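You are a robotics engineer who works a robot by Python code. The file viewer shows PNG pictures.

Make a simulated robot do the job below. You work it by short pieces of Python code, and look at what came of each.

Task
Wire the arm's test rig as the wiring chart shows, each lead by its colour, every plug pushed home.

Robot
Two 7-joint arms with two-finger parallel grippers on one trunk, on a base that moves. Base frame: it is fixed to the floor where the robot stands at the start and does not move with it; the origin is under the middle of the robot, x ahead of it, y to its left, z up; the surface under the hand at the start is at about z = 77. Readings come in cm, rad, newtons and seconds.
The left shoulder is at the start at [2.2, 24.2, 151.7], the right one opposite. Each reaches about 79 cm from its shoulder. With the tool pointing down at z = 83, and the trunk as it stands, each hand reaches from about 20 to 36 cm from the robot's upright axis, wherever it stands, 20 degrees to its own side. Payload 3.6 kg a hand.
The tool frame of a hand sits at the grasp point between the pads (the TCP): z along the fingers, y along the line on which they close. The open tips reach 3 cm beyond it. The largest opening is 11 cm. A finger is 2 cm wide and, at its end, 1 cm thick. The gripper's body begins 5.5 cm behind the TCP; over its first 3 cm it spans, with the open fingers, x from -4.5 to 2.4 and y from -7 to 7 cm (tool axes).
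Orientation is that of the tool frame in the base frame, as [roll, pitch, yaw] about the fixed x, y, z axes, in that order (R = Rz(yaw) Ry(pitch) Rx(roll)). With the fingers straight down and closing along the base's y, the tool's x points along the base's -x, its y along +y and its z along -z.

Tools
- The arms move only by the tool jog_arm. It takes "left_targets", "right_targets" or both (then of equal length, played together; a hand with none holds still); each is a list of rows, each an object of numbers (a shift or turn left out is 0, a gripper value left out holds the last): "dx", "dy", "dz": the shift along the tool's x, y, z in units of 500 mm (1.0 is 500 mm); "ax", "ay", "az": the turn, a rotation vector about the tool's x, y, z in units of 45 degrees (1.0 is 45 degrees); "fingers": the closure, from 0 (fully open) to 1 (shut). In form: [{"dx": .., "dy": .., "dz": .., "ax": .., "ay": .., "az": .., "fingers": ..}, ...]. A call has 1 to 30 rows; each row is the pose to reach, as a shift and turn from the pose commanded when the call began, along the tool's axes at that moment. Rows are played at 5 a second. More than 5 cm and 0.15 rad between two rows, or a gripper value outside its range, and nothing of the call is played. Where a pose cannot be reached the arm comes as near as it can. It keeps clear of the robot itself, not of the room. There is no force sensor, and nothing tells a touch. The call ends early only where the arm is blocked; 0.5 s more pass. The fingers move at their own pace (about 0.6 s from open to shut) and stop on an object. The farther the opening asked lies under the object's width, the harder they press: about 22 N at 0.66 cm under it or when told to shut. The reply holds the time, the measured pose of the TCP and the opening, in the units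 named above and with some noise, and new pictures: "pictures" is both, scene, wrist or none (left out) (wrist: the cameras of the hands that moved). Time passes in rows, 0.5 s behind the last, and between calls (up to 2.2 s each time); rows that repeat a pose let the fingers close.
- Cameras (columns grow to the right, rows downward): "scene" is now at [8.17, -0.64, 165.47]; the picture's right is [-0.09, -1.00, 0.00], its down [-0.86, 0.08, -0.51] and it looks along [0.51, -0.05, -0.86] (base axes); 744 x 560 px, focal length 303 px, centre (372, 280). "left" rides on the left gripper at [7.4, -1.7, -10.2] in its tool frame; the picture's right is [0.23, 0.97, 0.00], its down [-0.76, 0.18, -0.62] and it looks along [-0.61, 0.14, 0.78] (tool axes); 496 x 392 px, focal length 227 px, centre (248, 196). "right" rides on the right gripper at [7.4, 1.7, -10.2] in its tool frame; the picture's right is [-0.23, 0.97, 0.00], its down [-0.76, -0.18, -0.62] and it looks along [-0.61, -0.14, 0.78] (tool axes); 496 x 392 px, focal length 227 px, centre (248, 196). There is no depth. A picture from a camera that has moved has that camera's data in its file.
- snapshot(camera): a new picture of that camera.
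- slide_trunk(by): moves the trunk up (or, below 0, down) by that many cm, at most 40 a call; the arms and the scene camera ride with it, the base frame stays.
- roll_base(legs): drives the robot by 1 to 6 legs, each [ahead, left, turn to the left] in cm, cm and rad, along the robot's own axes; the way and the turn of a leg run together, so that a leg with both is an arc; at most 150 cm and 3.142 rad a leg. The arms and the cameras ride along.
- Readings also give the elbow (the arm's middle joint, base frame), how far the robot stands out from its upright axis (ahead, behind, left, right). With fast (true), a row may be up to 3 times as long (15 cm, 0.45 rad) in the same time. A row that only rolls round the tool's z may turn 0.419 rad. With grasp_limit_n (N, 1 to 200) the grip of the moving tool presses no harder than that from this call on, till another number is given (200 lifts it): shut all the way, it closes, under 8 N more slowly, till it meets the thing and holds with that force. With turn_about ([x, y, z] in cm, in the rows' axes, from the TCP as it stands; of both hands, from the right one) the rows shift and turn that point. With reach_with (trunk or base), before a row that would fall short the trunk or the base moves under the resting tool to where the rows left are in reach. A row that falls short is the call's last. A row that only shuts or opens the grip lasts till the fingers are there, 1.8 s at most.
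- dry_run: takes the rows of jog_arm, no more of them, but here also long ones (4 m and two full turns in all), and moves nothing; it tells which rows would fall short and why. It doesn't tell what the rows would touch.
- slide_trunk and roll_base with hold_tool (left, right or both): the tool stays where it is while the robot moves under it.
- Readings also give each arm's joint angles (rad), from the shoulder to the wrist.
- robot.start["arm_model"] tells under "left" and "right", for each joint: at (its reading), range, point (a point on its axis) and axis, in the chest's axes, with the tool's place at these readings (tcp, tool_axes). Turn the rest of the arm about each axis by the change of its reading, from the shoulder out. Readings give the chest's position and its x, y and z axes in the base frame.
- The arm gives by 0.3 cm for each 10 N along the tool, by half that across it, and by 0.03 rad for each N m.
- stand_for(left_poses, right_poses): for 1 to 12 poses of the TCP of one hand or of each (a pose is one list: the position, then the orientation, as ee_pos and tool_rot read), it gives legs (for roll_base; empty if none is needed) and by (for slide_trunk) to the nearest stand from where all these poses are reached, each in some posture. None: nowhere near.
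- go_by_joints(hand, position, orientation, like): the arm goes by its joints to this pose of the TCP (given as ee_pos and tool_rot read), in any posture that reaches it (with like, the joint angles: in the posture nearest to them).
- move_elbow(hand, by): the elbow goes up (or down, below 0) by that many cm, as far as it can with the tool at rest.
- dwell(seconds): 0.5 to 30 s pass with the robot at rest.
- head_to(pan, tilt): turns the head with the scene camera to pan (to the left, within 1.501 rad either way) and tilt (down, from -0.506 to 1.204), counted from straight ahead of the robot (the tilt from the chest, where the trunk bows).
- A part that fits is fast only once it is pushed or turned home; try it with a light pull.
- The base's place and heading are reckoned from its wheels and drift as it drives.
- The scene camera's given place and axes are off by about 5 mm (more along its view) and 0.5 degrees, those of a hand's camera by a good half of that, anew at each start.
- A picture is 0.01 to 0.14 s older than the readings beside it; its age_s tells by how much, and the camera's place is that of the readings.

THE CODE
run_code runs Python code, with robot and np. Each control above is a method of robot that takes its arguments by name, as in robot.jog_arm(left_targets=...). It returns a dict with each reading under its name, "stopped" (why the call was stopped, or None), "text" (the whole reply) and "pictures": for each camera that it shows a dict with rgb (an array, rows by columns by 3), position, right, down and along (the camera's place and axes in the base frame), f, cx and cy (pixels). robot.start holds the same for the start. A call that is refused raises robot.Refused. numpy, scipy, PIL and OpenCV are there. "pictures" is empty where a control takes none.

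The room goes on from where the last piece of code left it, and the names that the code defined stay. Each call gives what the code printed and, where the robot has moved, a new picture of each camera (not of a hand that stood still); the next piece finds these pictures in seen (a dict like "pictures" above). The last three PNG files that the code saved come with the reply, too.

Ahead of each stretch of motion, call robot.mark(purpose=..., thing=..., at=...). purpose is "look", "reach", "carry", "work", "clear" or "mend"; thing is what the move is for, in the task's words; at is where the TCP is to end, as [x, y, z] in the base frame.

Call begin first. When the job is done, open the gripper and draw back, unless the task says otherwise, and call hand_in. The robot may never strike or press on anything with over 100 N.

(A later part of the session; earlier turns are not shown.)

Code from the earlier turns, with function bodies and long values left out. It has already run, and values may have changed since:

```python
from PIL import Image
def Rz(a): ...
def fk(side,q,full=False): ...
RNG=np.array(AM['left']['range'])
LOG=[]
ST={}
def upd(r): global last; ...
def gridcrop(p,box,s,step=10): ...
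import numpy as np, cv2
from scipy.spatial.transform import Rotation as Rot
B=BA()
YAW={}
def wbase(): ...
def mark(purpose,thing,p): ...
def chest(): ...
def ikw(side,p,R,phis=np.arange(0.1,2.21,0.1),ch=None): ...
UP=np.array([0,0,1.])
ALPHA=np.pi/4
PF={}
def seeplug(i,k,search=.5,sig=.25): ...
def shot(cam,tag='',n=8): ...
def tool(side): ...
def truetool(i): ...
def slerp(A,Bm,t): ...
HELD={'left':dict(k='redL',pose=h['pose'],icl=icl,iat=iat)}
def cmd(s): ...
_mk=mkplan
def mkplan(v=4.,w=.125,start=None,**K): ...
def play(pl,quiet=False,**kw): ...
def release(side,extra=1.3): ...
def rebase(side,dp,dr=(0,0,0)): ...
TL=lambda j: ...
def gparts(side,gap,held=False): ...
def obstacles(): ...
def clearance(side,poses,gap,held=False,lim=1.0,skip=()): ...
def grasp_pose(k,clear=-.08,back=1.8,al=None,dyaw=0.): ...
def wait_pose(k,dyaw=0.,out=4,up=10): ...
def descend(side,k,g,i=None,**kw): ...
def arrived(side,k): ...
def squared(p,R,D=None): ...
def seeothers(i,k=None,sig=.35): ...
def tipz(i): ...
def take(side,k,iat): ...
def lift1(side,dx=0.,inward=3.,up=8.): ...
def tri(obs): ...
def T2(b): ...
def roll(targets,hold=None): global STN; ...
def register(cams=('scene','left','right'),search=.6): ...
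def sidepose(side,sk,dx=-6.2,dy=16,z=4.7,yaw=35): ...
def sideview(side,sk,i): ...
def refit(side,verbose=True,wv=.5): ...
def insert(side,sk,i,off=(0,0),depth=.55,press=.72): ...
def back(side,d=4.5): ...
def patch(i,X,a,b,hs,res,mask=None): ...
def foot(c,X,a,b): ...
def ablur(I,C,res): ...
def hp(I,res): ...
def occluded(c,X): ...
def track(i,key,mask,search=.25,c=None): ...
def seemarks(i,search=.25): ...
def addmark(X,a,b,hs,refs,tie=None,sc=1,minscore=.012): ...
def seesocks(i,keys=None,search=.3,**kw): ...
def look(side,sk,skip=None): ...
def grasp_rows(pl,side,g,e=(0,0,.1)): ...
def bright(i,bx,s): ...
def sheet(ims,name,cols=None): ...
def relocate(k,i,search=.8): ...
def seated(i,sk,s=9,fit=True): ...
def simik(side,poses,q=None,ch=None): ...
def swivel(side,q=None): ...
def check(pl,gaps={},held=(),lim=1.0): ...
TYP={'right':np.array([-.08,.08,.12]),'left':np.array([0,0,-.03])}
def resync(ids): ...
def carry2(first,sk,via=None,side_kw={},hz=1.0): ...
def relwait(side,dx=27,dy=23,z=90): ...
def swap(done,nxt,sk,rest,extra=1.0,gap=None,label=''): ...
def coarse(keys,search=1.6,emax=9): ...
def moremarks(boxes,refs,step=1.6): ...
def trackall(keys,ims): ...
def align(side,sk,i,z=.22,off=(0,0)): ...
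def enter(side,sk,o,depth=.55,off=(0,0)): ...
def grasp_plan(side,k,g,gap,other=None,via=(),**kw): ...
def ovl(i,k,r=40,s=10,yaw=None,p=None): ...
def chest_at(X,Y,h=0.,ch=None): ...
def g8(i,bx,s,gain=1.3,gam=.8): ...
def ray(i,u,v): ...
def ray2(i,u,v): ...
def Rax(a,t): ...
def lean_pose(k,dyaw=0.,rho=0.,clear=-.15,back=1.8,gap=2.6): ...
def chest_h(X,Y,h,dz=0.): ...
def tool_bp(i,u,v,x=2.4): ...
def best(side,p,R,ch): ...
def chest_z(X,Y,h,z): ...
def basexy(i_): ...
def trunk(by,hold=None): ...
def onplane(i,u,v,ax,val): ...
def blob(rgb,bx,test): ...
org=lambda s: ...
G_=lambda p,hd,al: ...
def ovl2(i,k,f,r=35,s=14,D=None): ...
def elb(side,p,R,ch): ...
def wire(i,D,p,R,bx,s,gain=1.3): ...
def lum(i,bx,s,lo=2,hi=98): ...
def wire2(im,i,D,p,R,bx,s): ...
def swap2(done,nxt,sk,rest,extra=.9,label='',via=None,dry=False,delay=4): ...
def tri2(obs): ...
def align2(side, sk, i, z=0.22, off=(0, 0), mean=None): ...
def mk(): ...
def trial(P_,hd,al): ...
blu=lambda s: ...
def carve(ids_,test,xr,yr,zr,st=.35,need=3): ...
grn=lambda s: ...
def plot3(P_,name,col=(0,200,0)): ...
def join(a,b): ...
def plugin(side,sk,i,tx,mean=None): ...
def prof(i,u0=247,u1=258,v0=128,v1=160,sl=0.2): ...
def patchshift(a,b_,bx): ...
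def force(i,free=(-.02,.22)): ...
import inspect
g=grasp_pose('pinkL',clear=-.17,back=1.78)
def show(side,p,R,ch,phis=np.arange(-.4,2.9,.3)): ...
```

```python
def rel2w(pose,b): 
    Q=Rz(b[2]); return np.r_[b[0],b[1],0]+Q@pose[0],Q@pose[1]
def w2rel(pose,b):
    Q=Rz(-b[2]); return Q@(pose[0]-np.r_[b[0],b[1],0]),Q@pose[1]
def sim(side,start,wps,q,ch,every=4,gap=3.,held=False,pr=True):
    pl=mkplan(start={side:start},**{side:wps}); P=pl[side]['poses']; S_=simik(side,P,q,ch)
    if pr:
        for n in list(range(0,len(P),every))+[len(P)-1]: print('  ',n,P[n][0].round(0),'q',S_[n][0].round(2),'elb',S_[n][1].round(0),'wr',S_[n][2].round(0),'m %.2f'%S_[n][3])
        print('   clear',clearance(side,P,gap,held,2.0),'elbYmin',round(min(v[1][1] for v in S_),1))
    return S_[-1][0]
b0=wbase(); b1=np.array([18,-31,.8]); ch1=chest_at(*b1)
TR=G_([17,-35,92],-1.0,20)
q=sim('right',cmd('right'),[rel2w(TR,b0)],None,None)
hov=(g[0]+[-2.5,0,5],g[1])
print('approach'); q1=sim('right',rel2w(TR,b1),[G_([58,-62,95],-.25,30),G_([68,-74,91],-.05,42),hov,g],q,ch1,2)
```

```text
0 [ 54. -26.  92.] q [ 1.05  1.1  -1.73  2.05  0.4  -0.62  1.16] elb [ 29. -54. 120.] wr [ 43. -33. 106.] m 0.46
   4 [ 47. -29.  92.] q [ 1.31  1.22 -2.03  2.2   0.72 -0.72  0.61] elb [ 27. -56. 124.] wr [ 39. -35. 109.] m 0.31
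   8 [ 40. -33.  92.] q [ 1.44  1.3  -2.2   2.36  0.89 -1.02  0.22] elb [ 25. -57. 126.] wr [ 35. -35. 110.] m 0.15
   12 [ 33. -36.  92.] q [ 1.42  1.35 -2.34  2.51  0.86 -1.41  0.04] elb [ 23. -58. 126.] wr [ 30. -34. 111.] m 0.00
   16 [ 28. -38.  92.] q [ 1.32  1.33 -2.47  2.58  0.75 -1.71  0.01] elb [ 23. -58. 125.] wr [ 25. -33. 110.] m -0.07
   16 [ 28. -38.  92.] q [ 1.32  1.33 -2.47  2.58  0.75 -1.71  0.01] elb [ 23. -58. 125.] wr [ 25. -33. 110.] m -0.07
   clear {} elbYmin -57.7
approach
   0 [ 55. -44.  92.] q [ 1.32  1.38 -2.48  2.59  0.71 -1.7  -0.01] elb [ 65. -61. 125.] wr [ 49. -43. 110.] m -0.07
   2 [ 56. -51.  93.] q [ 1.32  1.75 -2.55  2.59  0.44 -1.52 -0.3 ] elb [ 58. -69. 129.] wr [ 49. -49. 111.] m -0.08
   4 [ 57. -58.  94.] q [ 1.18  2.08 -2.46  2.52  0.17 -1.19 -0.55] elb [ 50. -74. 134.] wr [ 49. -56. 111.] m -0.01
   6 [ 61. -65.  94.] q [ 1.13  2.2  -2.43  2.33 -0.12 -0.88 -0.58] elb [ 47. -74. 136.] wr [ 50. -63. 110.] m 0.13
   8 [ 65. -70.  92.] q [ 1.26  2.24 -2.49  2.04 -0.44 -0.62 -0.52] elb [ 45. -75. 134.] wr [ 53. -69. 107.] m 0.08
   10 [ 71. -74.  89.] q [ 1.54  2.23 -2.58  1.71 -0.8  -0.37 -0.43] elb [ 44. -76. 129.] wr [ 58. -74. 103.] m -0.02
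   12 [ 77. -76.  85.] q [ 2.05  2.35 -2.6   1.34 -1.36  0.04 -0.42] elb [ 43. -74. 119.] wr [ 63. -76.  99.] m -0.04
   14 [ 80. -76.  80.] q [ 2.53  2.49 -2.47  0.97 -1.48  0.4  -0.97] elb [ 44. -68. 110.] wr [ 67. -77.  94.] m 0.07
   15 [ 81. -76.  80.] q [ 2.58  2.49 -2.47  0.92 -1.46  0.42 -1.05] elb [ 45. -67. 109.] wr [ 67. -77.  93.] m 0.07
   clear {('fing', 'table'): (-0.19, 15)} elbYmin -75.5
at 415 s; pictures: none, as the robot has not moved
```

```python
def simq(side,start,wps,q,ch):
    P=mkplan(start={side:start},**{side:wps})[side]['poses']; S_=simik(side,P,q,ch)
    return S_[-1][0],min(v[3] for v in S_),min(v[1][1] for v in S_),max(np.abs(a[0]-b[0]).max() for a,b in zip(S_[:-1],S_[1:]))
import io,contextlib
for X,Y,h in [(18,-35,.3),(18,-33,.4),(18,-32,.5),(18,-31,.6)]:
    for dz in (0,8,15,22):
        with contextlib.redirect_stdout(io.StringIO()):
            b1=np.array([X,Y,h]); TR=G_([30,-27,88],-.9,22)
            q,m0,_,_=simq('right',cmd('right'),[rel2w(TR,b0)],None,None)
            chu=chest_z(X,Y,h,129.8+dz); chd=chest_z(X,Y,h,129.8); s=rel2w(TR,b1); s=(s[0]+dz*UP,s[1])
            hv=(g[0]+[-1.5,0,4+dz],g[1]); zz=max(92,hv[0][2]-3)
            q,m1,y1,j1=simq('right',s,[G_([58,-63,zz],-.25,32),G_([69,-74,zz],-.05,42),hv],q,chu)
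            q2,m2,y2,j2=simq('right',(hv[0]-dz*UP,hv[1]),[g],q,chd)
        print((X,Y,h),dz,s[0].round(0),'m',np.round([m0,m1,m2],2),'elbY',round(y1,1),round(y2,1),'jump',round(j1,2),q2.round(2))
```

```text
(18, -35, 0.3) 0 [ 55. -52.  88.] m [ 0.09 -0.49  0.22] elbY -83.4 -76.9 jump 0.22 [ 1.07  0.94 -2.22  0.91 -0.93 -0.31  0.1 ]
(18, -35, 0.3) 8 [ 55. -52.  96.] m [ 0.09 -0.26  0.02] elbY -78.4 -75.7 jump 0.21 [ 1.15  0.9  -2.44  0.91 -0.9  -0.39  0.27]
(18, -35, 0.3) 15 [ 55. -52. 103.] m [ 0.09 -0.19 -0.  ] elbY -76.6 -75.5 jump 0.21 [ 1.16  0.89 -2.47  0.91 -0.89 -0.4   0.29]
(18, -35, 0.3) 22 [ 55. -52. 110.] m [ 0.09 -0.17  0.03] elbY -76.6 -75.8 jump 0.2 [ 1.15  0.9  -2.43  0.91 -0.9  -0.38  0.26]
(18, -33, 0.4) 0 [ 56. -46.  88.] m [ 0.09 -1.04 -0.4 ] elbY -80.7 -70.1 jump 0.76 [ 1.21  0.88 -2.89  0.92 -0.78 -0.64  0.68]
(18, -33, 0.4) 8 [ 56. -46.  96.] m [ 0.09 -0.36 -0.09] elbY -76.5 -73.1 jump 0.18 [ 1.14  0.98 -2.59  0.92 -0.92 -0.52  0.51]
(18, -33, 0.4) 15 [ 56. -46. 103.] m [ 0.09 -0.26 -0.12] elbY -74.4 -72.8 jump 0.17 [ 1.15  0.97 -2.62  0.92 -0.91 -0.54  0.53]
(18, -33, 0.4) 22 [ 56. -46. 110.] m [ 0.09 -0.24 -0.08] elbY -74.5 -73.1 jump 0.17 [ 1.14  0.98 -2.59  0.92 -0.92 -0.52  0.51]
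(18, -32, 0.5) 0 [ 57. -41.  88.] m [ 0.09 -1.26 -1.15] elbY -78.3 -76.6 jump 0.52 [ 3.09  2.07 -3.63  0.94 -0.91  0.03 -0.82]
(18, -32, 0.5) 8 [ 57. -41.  96.] m [ 0.09 -0.48 -0.2 ] elbY -75.0 -70.5 jump 0.17 [ 1.09  1.05 -2.71  0.94 -0.86 -0.66  0.66]
(18, -32, 0.5) 15 [ 57. -41. 103.] m [ 0.09 -0.33 -0.24] elbY -72.2 -70.2 jump 0.15 [ 1.1   1.04 -2.74  0.94 -0.84 -0.67  0.68]
(18, -32, 0.5) 22 [ 57. -41. 110.] m [ 0.09 -0.31 -0.21] elbY -72.4 -70.5 jump 0.15 [ 1.09  1.05 -2.71  0.94 -0.86 -0.66  0.67]
(18, -31, 0.6) 0 [ 58. -36.  88.] m [ 0.09 -1.35 -0.22] elbY -72.9 -67.9 jump 0.54 [ 0.97  1.12 -2.73  0.93 -0.81 -0.78  0.8 ]
(18, -31, 0.6) 8 [ 58. -36.  96.] m [ 0.09 -0.73 -0.27] elbY -74.0 -67.5 jump 0.23 [ 0.98  1.1  -2.77  0.93 -0.79 -0.79  0.82]
(18, -31, 0.6) 15 [ 58. -36. 103.] m [ 0.09 -0.39 -0.32] elbY -69.2 -67.0 jump 0.14 [ 0.99  1.09 -2.81  0.93 -0.76 -0.81  0.84]
(18, -31, 0.6) 22 [ 58. -36. 110.] m [ 0.09 -0.36 -0.3 ] elbY -69.6 -67.3 jump 0.14 [ 0.99  1.1  -2.79  0.93 -0.78 -0.8   0.83]
at 415 s; pictures: none, as the robot has not moved
```

```python
print('phi now',swivel('right',ST['right_joint angles']), 'left',swivel('left',ST['left_joint angles']))
def qat(side,pose,phi,ch,near=None):
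    s=ikw(side,pose[0],pose[1],phis=np.array([phi]),ch=ch); near=np.array(ST[side+'_joint angles']) if near is None else near
    return min(s,key=lambda a:np.abs(a[2]-near).sum())
for ph in (1.0,1.3,1.6):
  a=qat('right',cmd('right'),ph,chest()); print('phi',ph,a[2].round(2),a[3].round(0))
  for X,Y,h in [(18,-35,.3),(18,-33,.4),(18,-32,.5)]:
    for dz in (0,10,22):
        with contextlib.redirect_stdout(io.StringIO()):
            b1=np.array([X,Y,h]); TR=G_([32,-27,88],-.9,22)
            q,m0,_,_=simq('right',cmd('right'),[rel2w(TR,b0)],a[2],None)
            chu=chest_z(X,Y,h,129.8+dz); chd=chest_z(X,Y,h,129.8); s=rel2w(TR,b1); s=(s[0]+dz*UP,s[1])
            hv=(g[0]+[-1.5,0,4+dz],g[1]); zz=max(92,hv[0][2]-3)
            q,m1,y1,j1=simq('right',s,[G_([60,-64,zz],-.25,32),G_([69,-74,zz],-.05,42),hv],q,chu)
            q2,m2,y2,j2=simq('right',(hv[0]-dz*UP,hv[1]),[g],q,chd)
        print('  ',(X,Y,h),dz,s[0].round(0),'m',np.round([m0,m1,m2],2),'elbY',round(y1,1),round(y2,1),'jump',round(j1,2),q2.round(2))
```

```text
phi now 1.7331288782467444 left 0.8773940296028997
phi 1.0 [ 0.1   0.79 -0.49  2.04  0.89 -0.96  0.35] [ 19. -49. 107.]
   (18, -35, 0.3) 0 [ 57. -51.  88.] m [0.35 0.25 0.87] elbY -85.8 -79.7 jump 0.21 [ 0.6   0.99 -1.24  0.91  0.14 -0.09 -1.66]
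   (18, -35, 0.3) 10 [ 57. -51.  98.] m [0.35 0.4  0.87] elbY -83.3 -79.6 jump 0.22 [ 0.62  0.99 -1.29  0.91 -0.03 -0.09 -1.47]
   (18, -35, 0.3) 22 [ 57. -51. 110.] m [0.35 0.44 0.87] elbY -82.7 -79.6 jump 0.22 [ 0.62  0.99 -1.29  0.91 -0.02 -0.09 -1.49]
   (18, -33, 0.4) 0 [ 58. -45.  88.] m [0.35 0.2  0.89] elbY -82.2 -77.8 jump 0.2 [ 0.33  1.08 -0.97  0.92 -0.55 -0.03 -1.02]
   (18, -33, 0.4) 10 [ 58. -45.  98.] m [0.35 0.39 0.89] elbY -80.8 -77.8 jump 0.19 [ 0.33  1.08 -0.98  0.92 -0.6  -0.03 -0.97]
   (18, -33, 0.4) 22 [ 58. -45. 110.] m [0.35 0.43 0.89] elbY -80.6 -77.8 jump 0.17 [ 0.33  1.08 -0.97  0.92 -0.54 -0.03 -1.04]
   (18, -32, 0.5) 0 [ 59. -40.  88.] m [0.35 0.17 0.91] elbY -78.5 -75.8 jump 0.2 [ 0.27  1.2  -1.16  0.94 -1.45 -0.21  0.22]
   (18, -32, 0.5) 10 [ 59. -40.  98.] m [0.35 0.36 0.91] elbY -78.2 -76.0 jump 0.18 [ 0.18  1.18 -1.01  0.94 -1.53 -0.16  0.2 ]
   (18, -32, 0.5) 22 [ 59. -40. 110.] m [0.35 0.41 0.91] elbY -78.2 -76.1 jump 0.18 [ 0.11  1.16 -0.87  0.94 -1.62 -0.12  0.2 ]
phi 1.3 [ 0.34  0.99 -0.86  2.04  0.74 -0.79  0.62] [ 22. -53. 112.]
   (18, -35, 0.3) 0 [ 57. -51.  88.] m [0.35 0.25 0.87] elbY -85.7 -79.6 jump 0.2 [ 0.65  1.   -1.34  0.91 -0.19 -0.09 -1.28]
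   (18, -35, 0.3) 10 [ 57. -51.  98.] m [0.35 0.4  0.87] elbY -82.9 -79.4 jump 0.2 [ 0.67  1.   -1.39  0.91 -0.32 -0.1  -1.12]
   (18, -35, 0.3) 22 [ 57. -51. 110.] m [0.35 0.44 0.87] elbY -82.2 -79.5 jump 0.2 [ 0.66  1.   -1.38  0.91 -0.3  -0.09 -1.14]
   (18, -33, 0.4) 0 [ 58. -45.  88.] m [0.35 0.2  0.89] elbY -82.6 -77.5 jump 0.2 [ 0.38  1.09 -1.07  0.92 -1.03 -0.06 -0.48]
   (18, -33, 0.4) 10 [ 58. -45.  98.] m [0.35 0.39 0.89] elbY -80.3 -77.5 jump 0.17 [ 0.38  1.09 -1.07  0.92 -1.03 -0.06 -0.48]
   (18, -33, 0.4) 22 [ 58. -45. 110.] m [0.35 0.43 0.89] elbY -80.0 -77.6 jump 0.16 [ 0.37  1.09 -1.05  0.92 -0.95 -0.05 -0.57]
   (18, -32, 0.5) 0 [ 59. -40.  88.] m [0.35 0.17 0.91] elbY -79.5 -75.0 jump 0.21 [ 0.55  1.21 -1.63  0.94 -1.28 -0.33  0.32]
   (18, -32, 0.5) 10 [ 59. -40.  98.] m [0.35 0.36 0.91] elbY -77.7 -75.3 jump 0.18 [ 0.45  1.21 -1.48  0.94 -1.33 -0.3   0.28]
   (18, -32, 0.5) 22 [ 59. -40. 110.] m [0.35 0.41 0.91] elbY -77.6 -75.4 jump 0.18 [ 0.42  1.21 -1.41  0.94 -1.35 -0.28  0.27]
phi 1.6 [ 0.79  1.09 -1.41  2.04  0.51 -0.65  0.99] [ 27. -54. 117.]
   (18, -35, 0.3) 0 [ 57. -51.  88.] m [0.35 0.25 0.66] elbY -85.5 -78.6 jump 0.2 [ 0.82  1.   -1.68  0.91 -0.81 -0.16 -0.43]
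   (18, -35, 0.3) 10 [ 57. -51.  98.] m [0.35 0.3  0.55] elbY -81.1 -78.3 jump 0.19 [ 0.87  1.   -1.8   0.91 -0.88 -0.19 -0.28]
   (18, -35, 0.3) 22 [ 57. -51. 110.] m [0.35 0.31 0.57] elbY -80.3 -78.4 jump 0.19 [ 0.86  1.   -1.77  0.91 -0.87 -0.18 -0.31]
   (18, -33, 0.4) 0 [ 58. -45.  88.] m [0.35 0.21 0.43] elbY -83.3 -75.7 jump 0.32 [ 0.91  1.09 -2.07  0.92 -1.11 -0.35  0.27]
   (18, -33, 0.4) 10 [ 58. -45.  98.] m [0.35 0.27 0.5 ] elbY -78.8 -76.0 jump 0.19 [ 0.88  1.1  -1.99  0.92 -1.13 -0.32  0.24]
   (18, -33, 0.4) 22 [ 58. -45. 110.] m [0.35 0.28 0.54] elbY -78.1 -76.1 jump 0.17 [ 0.85  1.1  -1.95  0.92 -1.14 -0.31  0.22]
   (18, -32, 0.5) 0 [ 59. -40.  88.] m [ 0.35 -0.11 -0.03] elbY -81.2 -71.7 jump 0.52 [ 1.04  1.1  -2.56  0.94 -0.93 -0.61  0.6 ]
   (18, -32, 0.5) 10 [ 59. -40.  98.] m [0.35 0.23 0.35] elbY -76.6 -73.5 jump 0.18 [ 0.88  1.17 -2.21  0.94 -1.08 -0.49  0.47]
   (18, -32, 0.5) 22 [ 59. -40. 110.] m [0.35 0.24 0.39] elbY -76.0 -73.6 jump 0.18 [ 0.86  1.17 -2.17  0.94 -1.09 -0.48  0.46]
at 415 s; pictures: none, as the robot has not moved
```

```python
b1=np.array([18,-32,.5]); ch1=chest_at(*b1); TR=G_([26.5,-25.6,86],-.8,25)
a=qat('right',cmd('right'),1.15,chest()); print(a[2].round(2),a[3].round(0))
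q=sim('right',cmd('right'),[rel2w(TR,b0)],a[2],None,8)
hov=(g[0]+[-2,0,4.5],g[1]); APP=[G_([54,-60,86],-.25,32),G_([61,-72.5,86],-.1,40),G_([72,-76,85.5],0,44),hov]
print('approach'); q1=sim('right',rel2w(TR,b1),APP+[g],q,ch1,2)
L1=[(g[0]+[-.5,0,3],g[1]),G_([73,-73.5,91],-.05,42)]
print('lift'); q2=sim('right',g,L1,q1,ch1,3)
up=(L1[-1][0]+22*UP,L1[-1][1]); chu=chest_z(*b1,151.8); q3=simik('right',[up]*2,q2,chu)[-1]; print('up',q3[0].round(2),q3[1].round(0))
b2=np.array([12,-26,0.]); q4=q3[0]
for t in np.linspace(0,1,6): 
    r_=simik('right',[up]*2,q4,chest_z(*(b1+(b2-b1)*t),151.8))[-1]; q4=r_[0]; print('  roll',q4.round(2),r_[1].round(0))
ch2=chest_z(*b2,151.8)
CAR=[G_([62,-71,123],-.2,36),G_([52,-62,127],-.5,28),G_([46,-42,127],-1.1,20),G_([44,-19.5,125],-np.pi/2,17)]
print('carry'); q5=sim('right',up,CAR,q4,ch2,3)
LAY=[G_([44,-19.5-d,z],-np.pi/2,al) for d,z,al in((0,119.5,17),(6,116.5,20),(13,111.5,25),(21,104,32),(31,92,40))]
print('lay'); q6=sim('right',CAR[-1],LAY,q5,ch2,3)
r_=simik('right',[LAY[-1]]*3,q6,chest_z(*b2,129.8))[-1]; print(r_[0].round(2),r_[1].round(0))
```

```text
[ 0.2   0.9  -0.66  2.04  0.82 -0.87  0.47] [ 20. -51. 109.]
   0 [ 54. -26.  92.] q [ 0.21  0.91 -0.67  2.05  0.84 -0.88  0.45] elb [ 20. -51. 110.] wr [ 43. -33. 106.] m 0.47
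   8 [ 46. -27.  89.] q [ 0.4   1.01 -0.98  2.16  1.   -1.35 -0.02] elb [ 23. -53. 113.] wr [ 40. -30. 107.] m 0.35
   16 [ 39. -29.  86.] q [ 0.42  0.9  -1.3   2.24  0.88 -2.   -0.29] elb [ 24. -51. 110.] wr [ 33. -24. 104.] m 0.27
   18 [ 38. -29.  86.] q [ 0.42  0.89 -1.34  2.24  0.86 -2.07 -0.31] elb [ 23. -50. 109.] wr [ 32. -23. 103.] m 0.27
   clear {} elbYmin -52.9
approach
   0 [ 54. -43.  86.] q [ 0.41  0.92 -1.35  2.26  0.83 -2.04 -0.32] elb [ 52. -68. 110.] wr [ 46. -40. 103.] m 0.26
   2 [ 54. -50.  86.] q [ 0.35  1.14 -1.42  2.32  0.6  -1.82 -0.36] elb [ 51. -73. 115.] wr [ 45. -47. 103.] m 0.20
   4 [ 54. -58.  86.] q [ 0.28  1.37 -1.5   2.3   0.31 -1.54 -0.37] elb [ 50. -77. 121.] wr [ 45. -55. 102.] m 0.21
   6 [ 57. -65.  86.] q [ 0.23  1.54 -1.56  2.18  0.   -1.25 -0.34] elb [ 49. -78. 126.] wr [ 46. -63. 102.] m 0.33
   8 [ 61. -71.  86.] q [ 0.22  1.62 -1.57  1.97 -0.3  -0.99 -0.25] elb [ 49. -79. 128.] wr [ 49. -70. 101.] m 0.54
   10 [ 68. -75.  86.] q [ 0.27  1.6  -1.52  1.72 -0.52 -0.72 -0.22] elb [ 49. -78. 128.] wr [ 55. -74. 100.] m 0.80
   12 [ 76. -76.  85.] q [ 0.34  1.48 -1.44  1.4  -0.77 -0.45 -0.17] elb [ 50. -77. 124.] wr [ 63. -77.  98.] m 1.08
   14 [ 80. -76.  80.] q [ 0.36  1.26 -1.35  1.03 -1.21 -0.29  0.12] elb [ 51. -75. 118.] wr [ 67. -77.  94.] m 1.00
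   15 [ 81. -76.  80.] q [ 0.36  1.22 -1.35  0.97 -1.31 -0.28  0.2 ] elb [ 51. -74. 117.] wr [ 67. -77.  93.] m 0.94
   clear {('fing', 'table'): (-0.19, 15)} elbYmin -78.6
lift
   0 [ 80. -76.  81.] q [ 0.36  1.26 -1.34  1.03 -1.22 -0.28  0.11] elb [ 51. -75. 118.] wr [ 67. -77.  94.] m 1.00
   3 [ 75. -74.  89.] q [ 0.42  1.62 -1.46  1.64 -0.36 -0.49 -0.52] elb [ 49. -78. 128.] wr [ 62. -74. 103.] m 0.87
   5 [ 73. -74.  91.] q [ 0.41  1.7  -1.45  1.79 -0.23 -0.56 -0.58] elb [ 49. -79. 131.] wr [ 60. -73. 105.] m 0.72
   clear {('fing', 'table'): (0.72, 0)} elbYmin -78.8
up [ 0.38  1.65 -1.4   1.73 -0.07 -0.52 -0.78] [ 47. -80. 152.]
  roll [ 0.38  1.65 -1.4   1.73 -0.07 -0.52 -0.78] [ 47. -80. 152.]
  roll [ 0.41  1.53 -1.24  1.62  0.26 -0.45 -1.28] [ 42. -80. 148.]
  roll [ 0.54  1.38 -1.2   1.48  0.62 -0.45 -1.79] [ 38. -79. 145.]
  roll [ 0.73  1.21 -1.27  1.31  0.9  -0.47 -2.16] [ 36. -77. 142.]
  roll [ 0.89  1.02 -1.35  1.1   1.14 -0.47 -2.48] [ 35. -75. 141.]
  roll [ 1.    0.79 -1.39  0.81  1.45 -0.47 -2.88] [ 34. -70. 139.]
carry
   0 [ 72. -73. 114.] q [ 1.02  0.84 -1.42  0.9   1.37 -0.49 -2.74] elb [ 34. -71. 140.] wr [ 60. -73. 128.] m 0.26
   3 [ 65. -71. 121.] q [ 1.08  1.16 -1.44  1.55  1.11 -0.87 -2.05] elb [ 27. -78. 145.] wr [ 53. -70. 136.] m 0.95
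   6 [ 56. -66. 125.] q [ 1.15  1.29 -1.43  2.02  1.22 -1.39 -1.46] elb [ 24. -79. 147.] wr [ 47. -62. 142.] m 0.49
   9 [ 50. -56. 127.] q [ 1.23  1.09 -1.47  2.25  1.54 -1.99 -0.65] elb [ 30. -76. 147.] wr [ 44. -51. 144.] m 0.26
   12 [ 47. -45. 127.] q [ 1.39  0.7  -1.64  2.21  1.94 -2.27  0.18] elb [ 39. -68. 147.] wr [ 43. -39. 145.] m 0.31
   15 [ 45. -34. 126.] q [ 1.47  0.3  -1.72  1.98  2.13 -2.21  0.6 ] elb [ 44. -57. 148.] wr [ 43. -28. 144.] m 0.53
   18 [ 44. -23. 125.] q [ 1.46 -0.06 -1.74  1.62  2.21 -2.13  0.79] elb [ 44. -46. 148.] wr [ 44. -17. 143.] m 0.35
   20 [ 44. -20. 125.] q [ 1.45 -0.15 -1.73  1.49  2.22 -2.12  0.82] elb [ 44. -43. 148.] wr [ 44. -14. 143.] m 0.25
   clear {} elbYmin -79.3
lay
   0 [ 44. -20. 124.] q [ 1.43 -0.16 -1.74  1.48  2.19 -2.11  0.81] elb [ 44. -42. 147.] wr [ 44. -14. 142.] m 0.25
   3 [ 44. -26. 116.] q [ 1.27 -0.02 -1.83  1.55  1.99 -2.06  0.77] elb [ 43. -47. 142.] wr [ 44. -19. 134.] m 0.39
   6 [ 44. -35. 109.] q [ 1.15  0.16 -1.94  1.58  1.8  -2.03  0.69] elb [ 42. -52. 138.] wr [ 44. -26. 126.] m 0.56
   9 [ 44. -43. 101.] q [ 0.98  0.24 -2.    1.39  1.56 -1.91  0.51] elb [ 39. -55. 134.] wr [ 44. -33. 116.] m 0.56
   12 [ 44. -50.  93.] q [ 0.81  0.21 -2.04  1.01  1.35 -1.68  0.27] elb [ 35. -54. 130.] wr [ 44. -38. 107.] m 0.52
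   13 [ 44. -50.  92.] q [ 0.8   0.2  -2.05  0.97  1.33 -1.65  0.25] elb [ 35. -54. 129.] wr [ 44. -38. 107.] m 0.52
   clear {} elbYmin -55.2
[ 1.26  0.56 -1.95  1.97  1.95 -2.43  0.93] [ 42. -65. 119.]
at 415 s; pictures: none, as the robot has not moved
```

```python
LW=rel2w(G_([26,30,92],np.pi/2,15),b0); bk=back('left')
def mk(): return mkplan(left=[bk,(bk[0]+[-5,2,2.5],slerp(bk[1],LW[1],.15)),LW],right=[rel2w(TR,b0)],gl=3.2,gr=3.2)
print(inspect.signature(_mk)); 
try: pl=mk(); print(pl['left']['gaps'],pl['right']['gaps'])
except Exception as e: print('E',e)
import dis
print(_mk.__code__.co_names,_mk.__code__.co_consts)
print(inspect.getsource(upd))
```

```text
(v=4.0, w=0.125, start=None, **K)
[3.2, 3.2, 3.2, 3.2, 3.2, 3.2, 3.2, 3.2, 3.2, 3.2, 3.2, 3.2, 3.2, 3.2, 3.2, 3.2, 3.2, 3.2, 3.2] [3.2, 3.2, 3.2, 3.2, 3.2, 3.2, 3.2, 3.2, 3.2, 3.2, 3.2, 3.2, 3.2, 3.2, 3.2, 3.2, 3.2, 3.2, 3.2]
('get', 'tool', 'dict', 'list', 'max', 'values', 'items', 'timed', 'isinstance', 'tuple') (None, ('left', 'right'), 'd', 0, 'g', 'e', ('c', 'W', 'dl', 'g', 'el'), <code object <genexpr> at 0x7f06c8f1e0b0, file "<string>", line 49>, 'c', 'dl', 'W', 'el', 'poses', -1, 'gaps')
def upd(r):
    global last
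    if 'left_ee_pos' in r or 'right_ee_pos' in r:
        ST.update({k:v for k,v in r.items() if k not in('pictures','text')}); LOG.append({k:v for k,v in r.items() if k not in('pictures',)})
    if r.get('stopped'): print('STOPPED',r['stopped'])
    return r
at 415 s; pictures: none, as the robot has not moved
```

```python
print(B.im[240]['rd'] if not isinstance(B.im[240]['rd'],dict) else {k:v for k,v in B.im[240]['rd'].items() if 'gap' in k})
print([ (round(l['time']),l['left_finger_gap'],l['right_finger_gap']) for l in LOG[-75:-25] if 'left_finger_gap' in l and 'right_finger_gap' in l])
pl=mk(); print(check(pl,{'left':3.2,'right':3.2}))
```

```text
{'left_finger_gap': 1.39, 'right_finger_gap': 3.0}
[(298, 1.39, 2.3), (300, 1.39, 2.3), (301, 1.39, 2.3), (302, 1.39, 2.3), (304, 1.4, 2.3), (304, 1.39, 2.3), (305, 2.3, 2.3), (309, 2.3, 3.03), (310, 2.3, 2.98), (311, 2.3, 1.42), (313, 3.0, 1.42), (314, 2.98, 1.42), (315, 1.4, 1.42), (320, 1.39, 1.42), (320, 1.39, 1.42), (321, 1.39, 1.42), (322, 1.39, 1.42), (323, 1.39, 1.42), (324, 1.39, 1.42), (324, 2.29, 1.42), (327, 2.29, 1.42), (329, 2.29, 1.42), (330, 2.29, 1.42), (332, 2.29, 1.42), (333, 2.29, 1.42), (334, 2.29, 1.42), (334, 2.29, 2.3), (337, 3.0, 2.3), (340, 3.0, 2.3), (343, 3.0, 2.3), (344, 2.93, 2.3), (344, 1.4, 2.3), (347, 1.39, 2.3), (350, 1.39, 2.3), (354, 1.39, 2.3), (361, 1.39, 2.3), (367, 1.39, 3.0), (377, 1.39, 3.0), (381, 1.39, 3.0), (383, 1.39, 3.0), (384, 1.39, 3.0), (384, 1.39, 1.41), (391, 1.39, 1.41), (392, 1.39, 1.41), (392, 1.39, 1.41), (394, 1.39, 1.4), (394, 1.39, 1.4), (395, 1.39, 2.3), (397, 1.39, 2.3), (398, 1.39, 2.3)]
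  left clear {('fing', 'plugE_IN'): (0.75, 0)} span -
  right clear {} span 0.1-1.9
  hands apart 11.1
19 rows: every row is in reach
   left elbow end [ 28.  47. 117.] Y range 19.0 47.0 zmin 104.0 margin 0.17 phi 1.5
   right elbow end [ 40. -45. 121.] Y range -54.0 -45.0 zmin 120.0 margin 0.09 phi 2.07
True
at 415 s; pictures: scene
```

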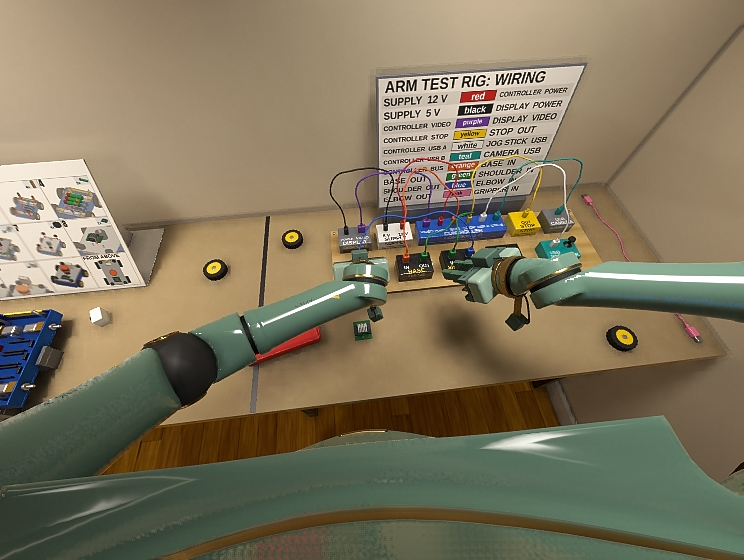

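```python
mark('clear','blue lead',LW[0]); release('left',.9)
bk=back('left')
pl=mkplan(left=[bk,(bk[0]+[-5,2,2.5],slerp(bk[1],LW[1],.15)),LW],gl=3.0)
play(pl)
mark('reach','pink lead',g[0])
r=upd(robot.move_elbow(hand='right',by=-10)); print(np.round(ST['right_joint angles'],2),swivel('right',ST['right_joint angles']))
pl=mkplan(right=[rel2w(TR,b0)],gr=3.0); print(check(pl))
play(pl)
j=shot('scene'); seated(j,'E_IN').save('a.png')
```

```text
gap 2.3
left at [38.75 26.21 92.08] err [ 0.02 -0.13  0.08] [0.002 0.004 0.001] gap 3.0 q [ 0.71  1.13 -1.35  2.34  1.44 -2.02  0.35] elb [ 28.  48. 117.] t 420.2
[ 0.21  0.92 -0.67  2.05  0.82 -0.87  0.49] 1.170636701442823
  right clear {} span 0.1-1.9
  hands apart 34.6
19 rows: every row is in reach
   right elbow end [ 24. -50. 110.] Y range -53.0 -50.0 zmin 110.0 margin 0.27 phi 1.24
True
right at [ 37.62 -28.92  86.12] err [-0.16  0.33  0.12] [0.005 0.003 0.004] gap 3.0 q [ 0.42  0.89 -1.35  2.25  0.86 -2.07 -0.3 ] elb [ 23. -50. 109.] t 426.0
at 426 s; pictures: scene, right, left, a.png
```

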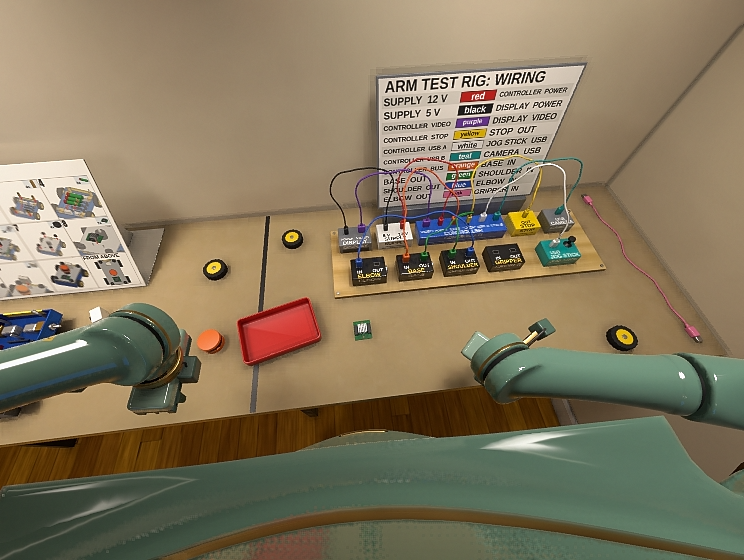

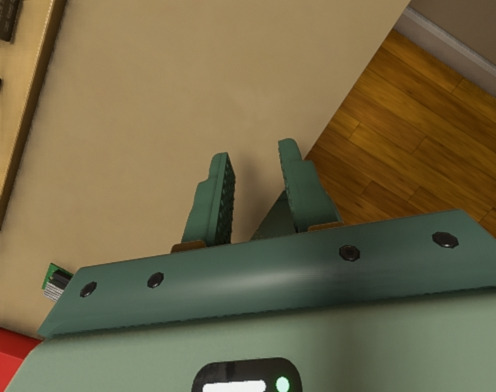

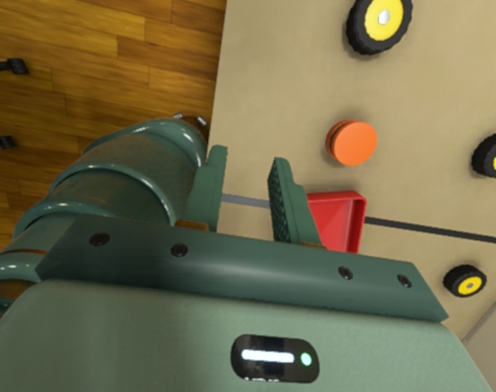

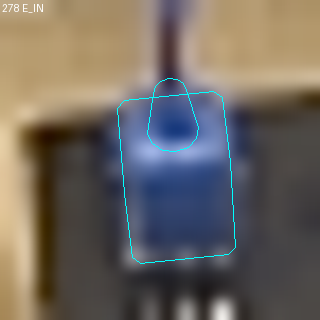

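```python
r=roll([(18.3,-31,.5)])
j,out=coarse(['pinkR','pinkL'])
```

```text
legs [[-0.42, -29.06, 0.53]] base [ 18.729 -31.202   0.49 ] t 428.4
pinkR [-1.23  0.29] 0.13 11.3 [142 180 154]
pinkL [-0.48  0.02] 0.03 4.7 [194 100 122]
at 428 s; pictures: scene, right, left
```

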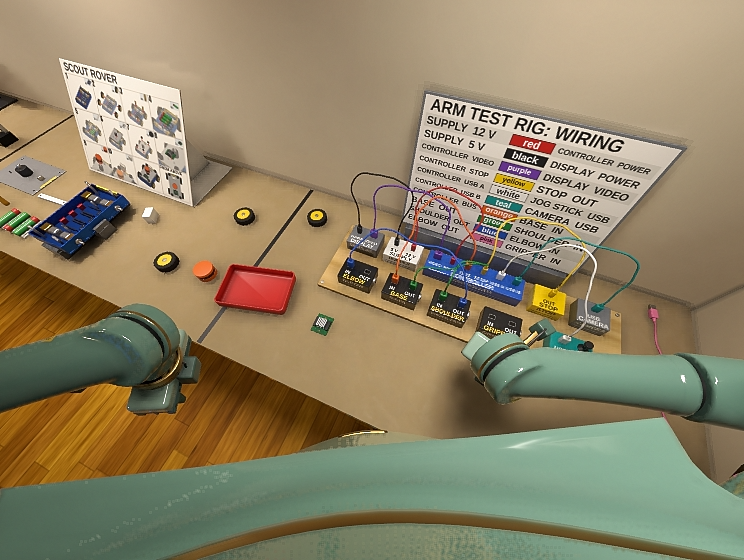

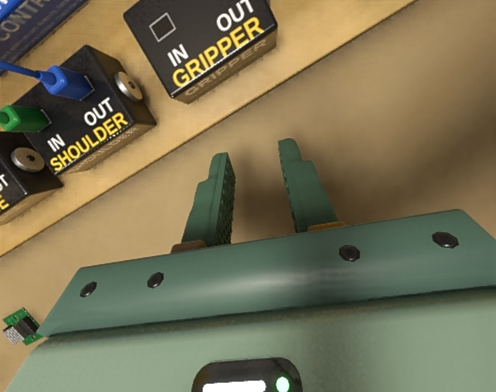

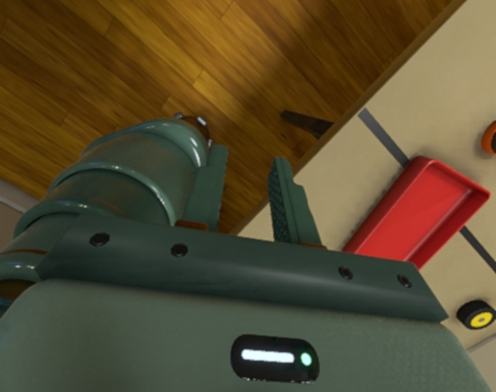

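```python
ids=register(('right','scene'),.7)
print(B.obs.keys().__len__(), [(k[1],B.e[k].round(2)) for k in B.obs if k[0] in ids])
sheet([seated(ids[1],k) for k in ('E_IN','B_IN','H_OUT','CAM')]+[ovl(ids[1],'pinkL',16,10)],'a.png')
```

```text
st [-0.634 -0.643  0.173] [0.08  0.106 0.001] base [ 18.907 -31.573   0.495] [(280, 7, np.float64(0.07)), (281, 3, np.float64(0.03))]
2903 [('G_IN', array([0.04, 0.01])), (('M', 7), array([-0.04, -0.05])), (('M', 8), array([0.  , 0.03])), (('M', 11), array([-0.08, -0.07])), (('M', 12), array([-0.01,  0.14])), (('M', 13), array([0.02, 0.  ])), (('M', 14), array([0.07, 0.02])), ('E_OUT', array([-0.01,  0.03])), ('G_IN', array([-0.01, -0.01])), ('G_OUT', array([ 0.03, -0.02]))]
at 428 s; pictures: a.png
```

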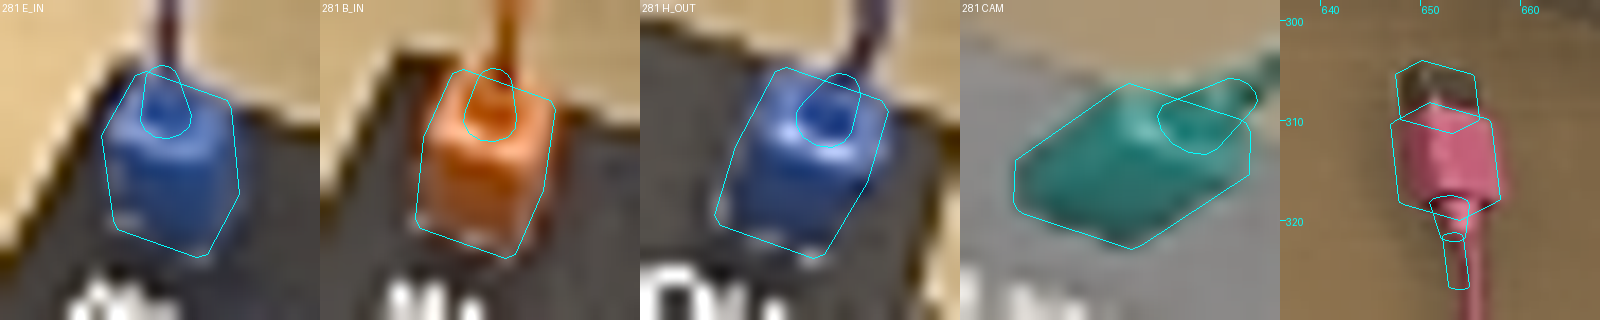

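```python
f=seeplug(ids[1],'pinkL',.6); B.solve(it=3,verbose=False); print(B['pinkL'].round(2),B.sd('pinkL').round(2),[(k,round(v['x'][2],2),round(v['pxcm'],1)) for k,v in PF.items() if k[1]=='pinkL'])
T=truetool(ids[0]); print(T[0].round(2),cmd('right')[0].round(2))
rebase('right',T[0]-cmd('right')[0]-TYP['right'],Rot.from_matrix(T[1]@cmd('right')[1].T).as_rotvec()-[.002,0,0]) if False else None
g=grasp_pose('pinkL',clear=-.17,back=1.78); hov=(g[0]+[-1.5,0,3.5],g[1])
APP=[G_([54,-60,86],-.25,32),G_([61,-72.5,86],-.1,40),G_([72,-76,85.2],0.03,44),hov]
q1=sim('right',cmd('right'),APP,None,None,2)
pl=mkplan(right=APP); print(check(pl,lim=2.5))
```

```text
281 pinkL fit-pred [-0.02 -0.05] yaw 0.079 e 4.6
[ 82.58 -76.22  77.65] [0.06 0.06 0.03] [((12, 'pinkL'), np.float64(0.08), np.float64(3.4)), ((3, 'pinkL'), np.float64(0.01), np.float64(3.3)), ((281, 'pinkL'), np.float64(0.08), np.float64(4.2))]
[ 53.45 -41.38  86.12] [ 54.39 -41.53  86.  ]
   0 [ 54. -43.  86.] q [ 0.43  0.94 -1.36  2.25  0.83 -2.01 -0.34] elb [ 52. -68. 111.] wr [ 47. -40. 103.] m 0.27
   2 [ 54. -49.  86.] q [ 0.36  1.16 -1.43  2.31  0.6  -1.8  -0.38] elb [ 51. -73. 115.] wr [ 46. -47. 103.] m 0.20
   4 [ 54. -57.  86.] q [ 0.29  1.38 -1.51  2.3   0.3  -1.53 -0.38] elb [ 50. -76. 121.] wr [ 45. -55. 102.] m 0.21
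   6 [ 57. -65.  86.] q [ 0.24  1.55 -1.57  2.18 -0.01 -1.23 -0.34] elb [ 49. -78. 126.] wr [ 46. -63. 102.] m 0.33
   8 [ 61. -71.  86.] q [ 0.23  1.62 -1.58  1.96 -0.32 -0.97 -0.24] elb [ 49. -78. 128.] wr [ 49. -70. 101.] m 0.55
   10 [ 68. -75.  85.] q [ 0.27  1.59 -1.53  1.69 -0.58 -0.71 -0.18] elb [ 49. -78. 128.] wr [ 55. -75.  99.] m 0.82
   12 [ 76. -76.  84.] q [ 0.35  1.46 -1.45  1.36 -0.86 -0.44 -0.1 ] elb [ 50. -77. 124.] wr [ 63. -77.  98.] m 1.10
   14 [ 79. -76.  83.] q [ 0.38  1.38 -1.41  1.2  -1.03 -0.33 -0.01] elb [ 51. -76. 121.] wr [ 66. -77.  97.] m 1.15
   14 [ 79. -76.  83.] q [ 0.38  1.38 -1.41  1.2  -1.03 -0.33 -0.01] elb [ 51. -76. 121.] wr [ 66. -77.  97.] m 1.15
   clear {} elbYmin -78.2
  right clear {} span 0.1-2.2
  hands apart 35.4
15 rows: every row is in reach
   right elbow end [ 51. -76. 121.] Y range -78.0 -68.0 zmin 111.0 margin 0.19 phi 2.44
ELBOW NEAR WALL
False
at 428 s; pictures: scene
```

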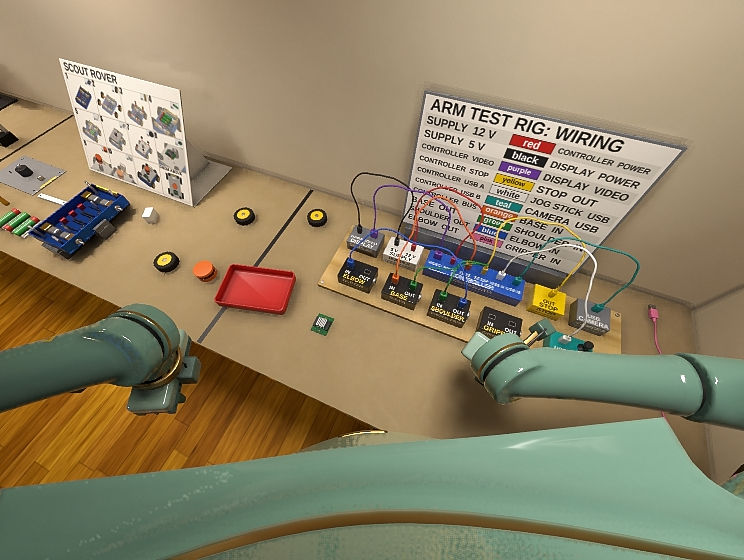

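```python
print(tool('right')[0].round(2),tool('left')[0].round(2),cmd('left')[0].round(2))
a=np.array(Image.fromarray(B.cam(278)['rgb'].astype(np.uint8)).crop((520,130,620,250)).resize((600,720),Image.BICUBIC)); 
sheet([gridcrop(B.cam(278)['rgb'].astype(np.uint8),(520,130,620,250),6,10),gridcrop(B.cam(281)['rgb'].astype(np.uint8),(570,220,670,340),6,10)],'a.png')
```

```text
[ 53.45 -41.39  86.13] [26.91  7.17 92.03] [27.53  7.16 92.  ]
(obs)
at 428 s; pictures: a.png
```

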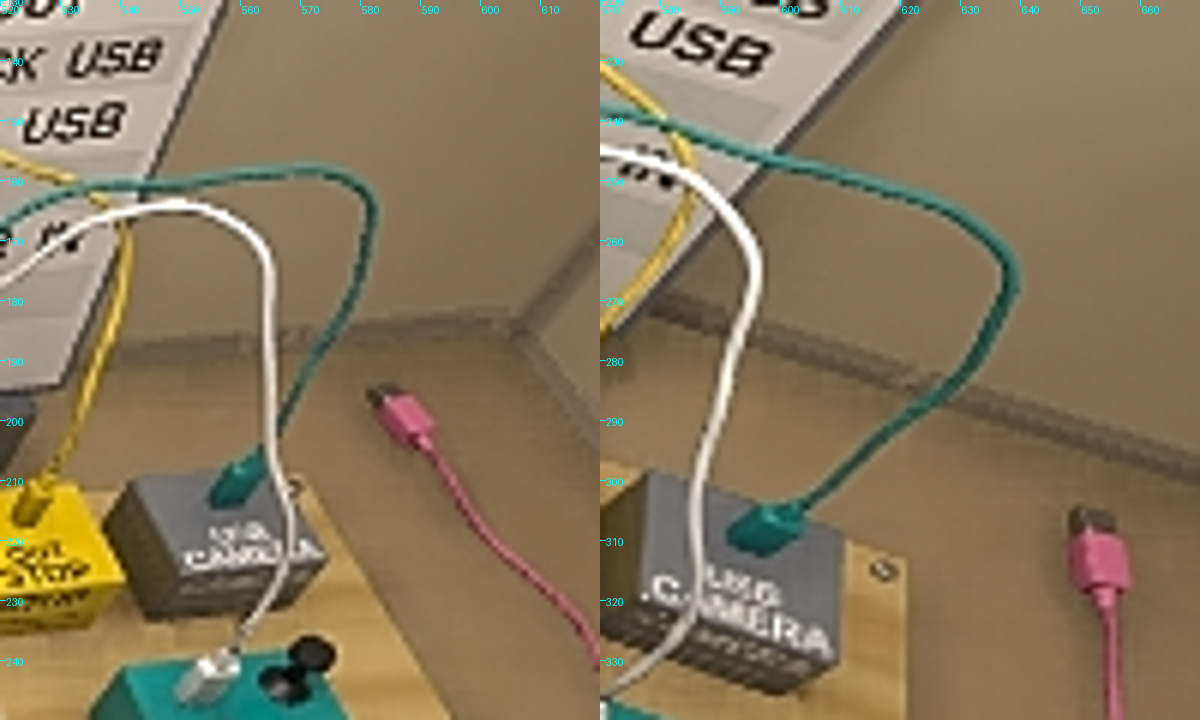

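```python
jl=shot('left'); resync([jl,ids[0]])
pl=mkplan(right=APP,v=3.6); print(check(pl,lim=2.5))
mark('reach','pink lead',g[0]); play(pl)
i=shot('right','hover pinkL'); seesocks(i); f=seeplug(i,'pinkL',.6); B.solve(it=3,cov=False,verbose=False); YAW['pinkL']=f['x'][2]
print(B['pinkL'].round(2),truetool(i)[0].round(2),cmd('right')[0].round(2))
ovl(i,'pinkL',45,8).save('a.png')
```

```text
right clear {} span 0.1-2.2
  hands apart 35.2
17 rows: every row is in reach
   right elbow end [ 51. -76. 121.] Y range -78.0 -67.0 zmin 110.0 margin 0.19 phi 2.44
ELBOW NEAR WALL
False
right at [ 79.1  -76.34  83.08] err [ 0.06 -0.03 -0.09] [ 0.004  0.002 -0.001] gap 3.0 q [ 0.33  1.38 -1.34  1.2  -1.02 -0.32 -0.04] elb [ 51. -76. 121.] t 432.2
283 pinkL fit-pred [ 0.22 -0.19] yaw 0.091 e 8.5
[ 82.66 -76.29  77.63] [ 78.96 -76.23  83.06] [ 78.96 -76.27  83.17]
at 432 s; pictures: scene, right, a.png
```

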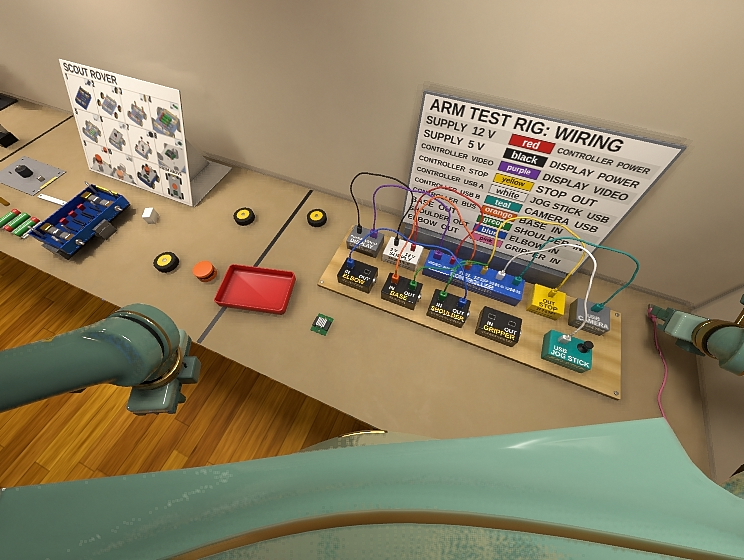

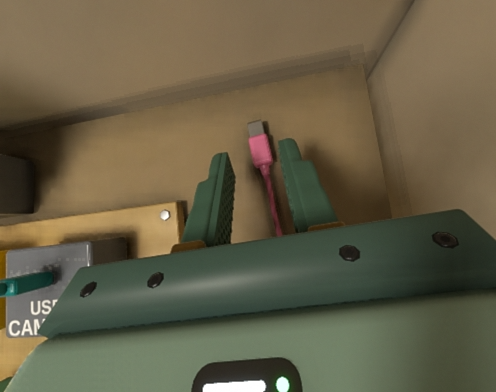

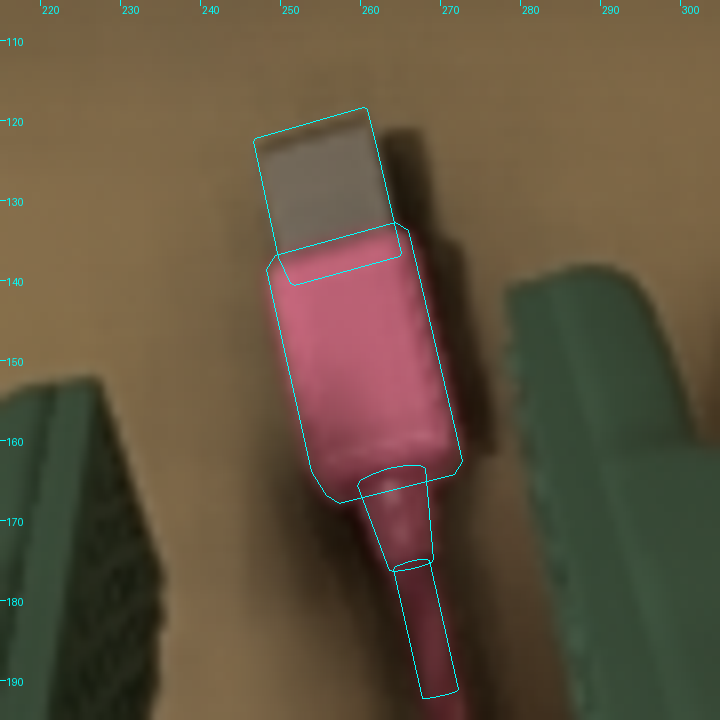

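```python
print([(k,B.e[k].round(2)) for k in B.obs if k[0]==i])
g=grasp_pose('pinkL',clear=-.17,back=1.78)
iat=descend('right','pinkL',g,i); ovl(iat,'pinkL',45,8).save('a.png'); print(np.round(ST['right_joint angles'],2))
```

```text
[((283, 'pinkL'), array([-0.06,  0.08]))]
284 pinkL fit-pred [ 0.01 -0.08] yaw 0.079 e 8.9
tip over table -0.046 true-cmd [0.03 0.06 0.  ] plug in tool [0.73 0.08 3.75]
[ 0.41  1.22 -1.42  0.93 -1.57 -0.3   0.48]
at 434 s; pictures: scene, right, a.png
```

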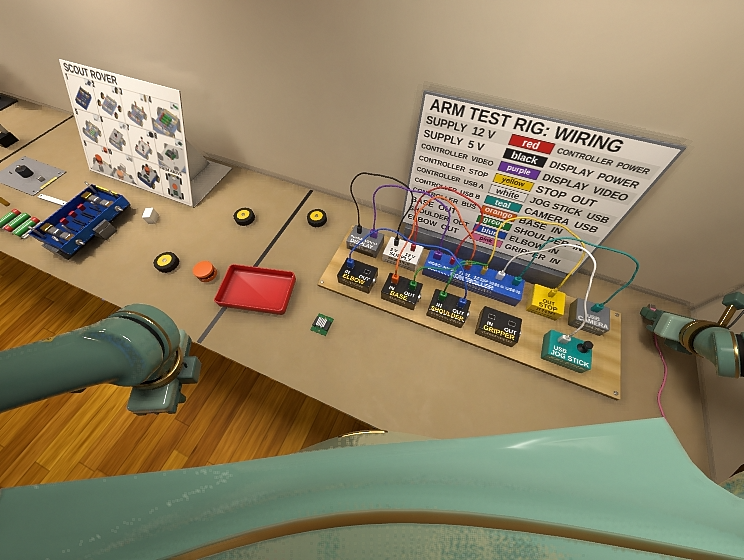

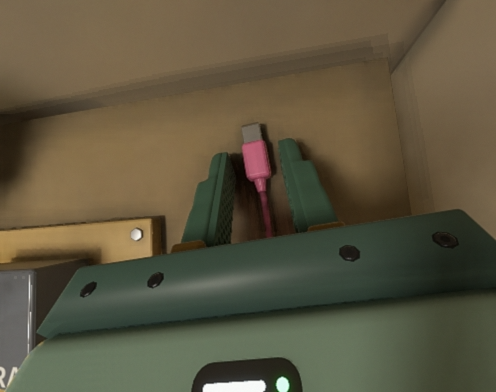

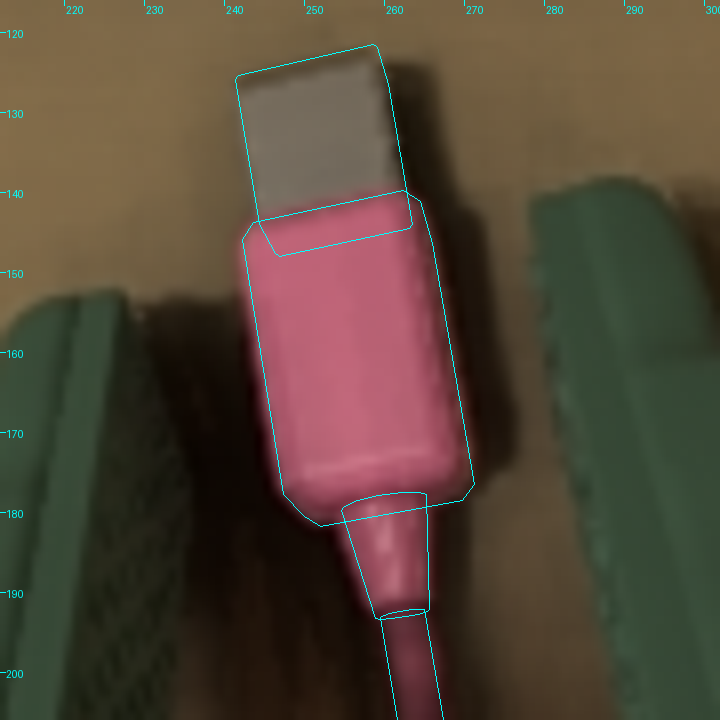

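```python
print(HELD['left']['pose'][0].round(2),HELD['right']['pose'][0].round(2))
im=take('right','pinkL',iat); im.save('a.png'); print(ST['right_finger_gap'],HELD['right']['pose'][0].round(2),HELD['right']['pose'][1].round(3))
```

```text
[0.78 0.02 3.84] [0.83 0.   3.9 ]
right gap 1.38 t 435.0
right pinkL tipz -0.046 0.037 fit [-0.004  0.061  0.034] e 8.7 y -0.061 skew -0.034 depth -2.199 axial 3.121
1.38 [0.67 0.   3.76] [[ 0.71   0.     0.704]
 [ 0.    -1.    -0.   ]
 [ 0.704  0.    -0.71 ]]
at 435 s; pictures: scene, right, a.png
```

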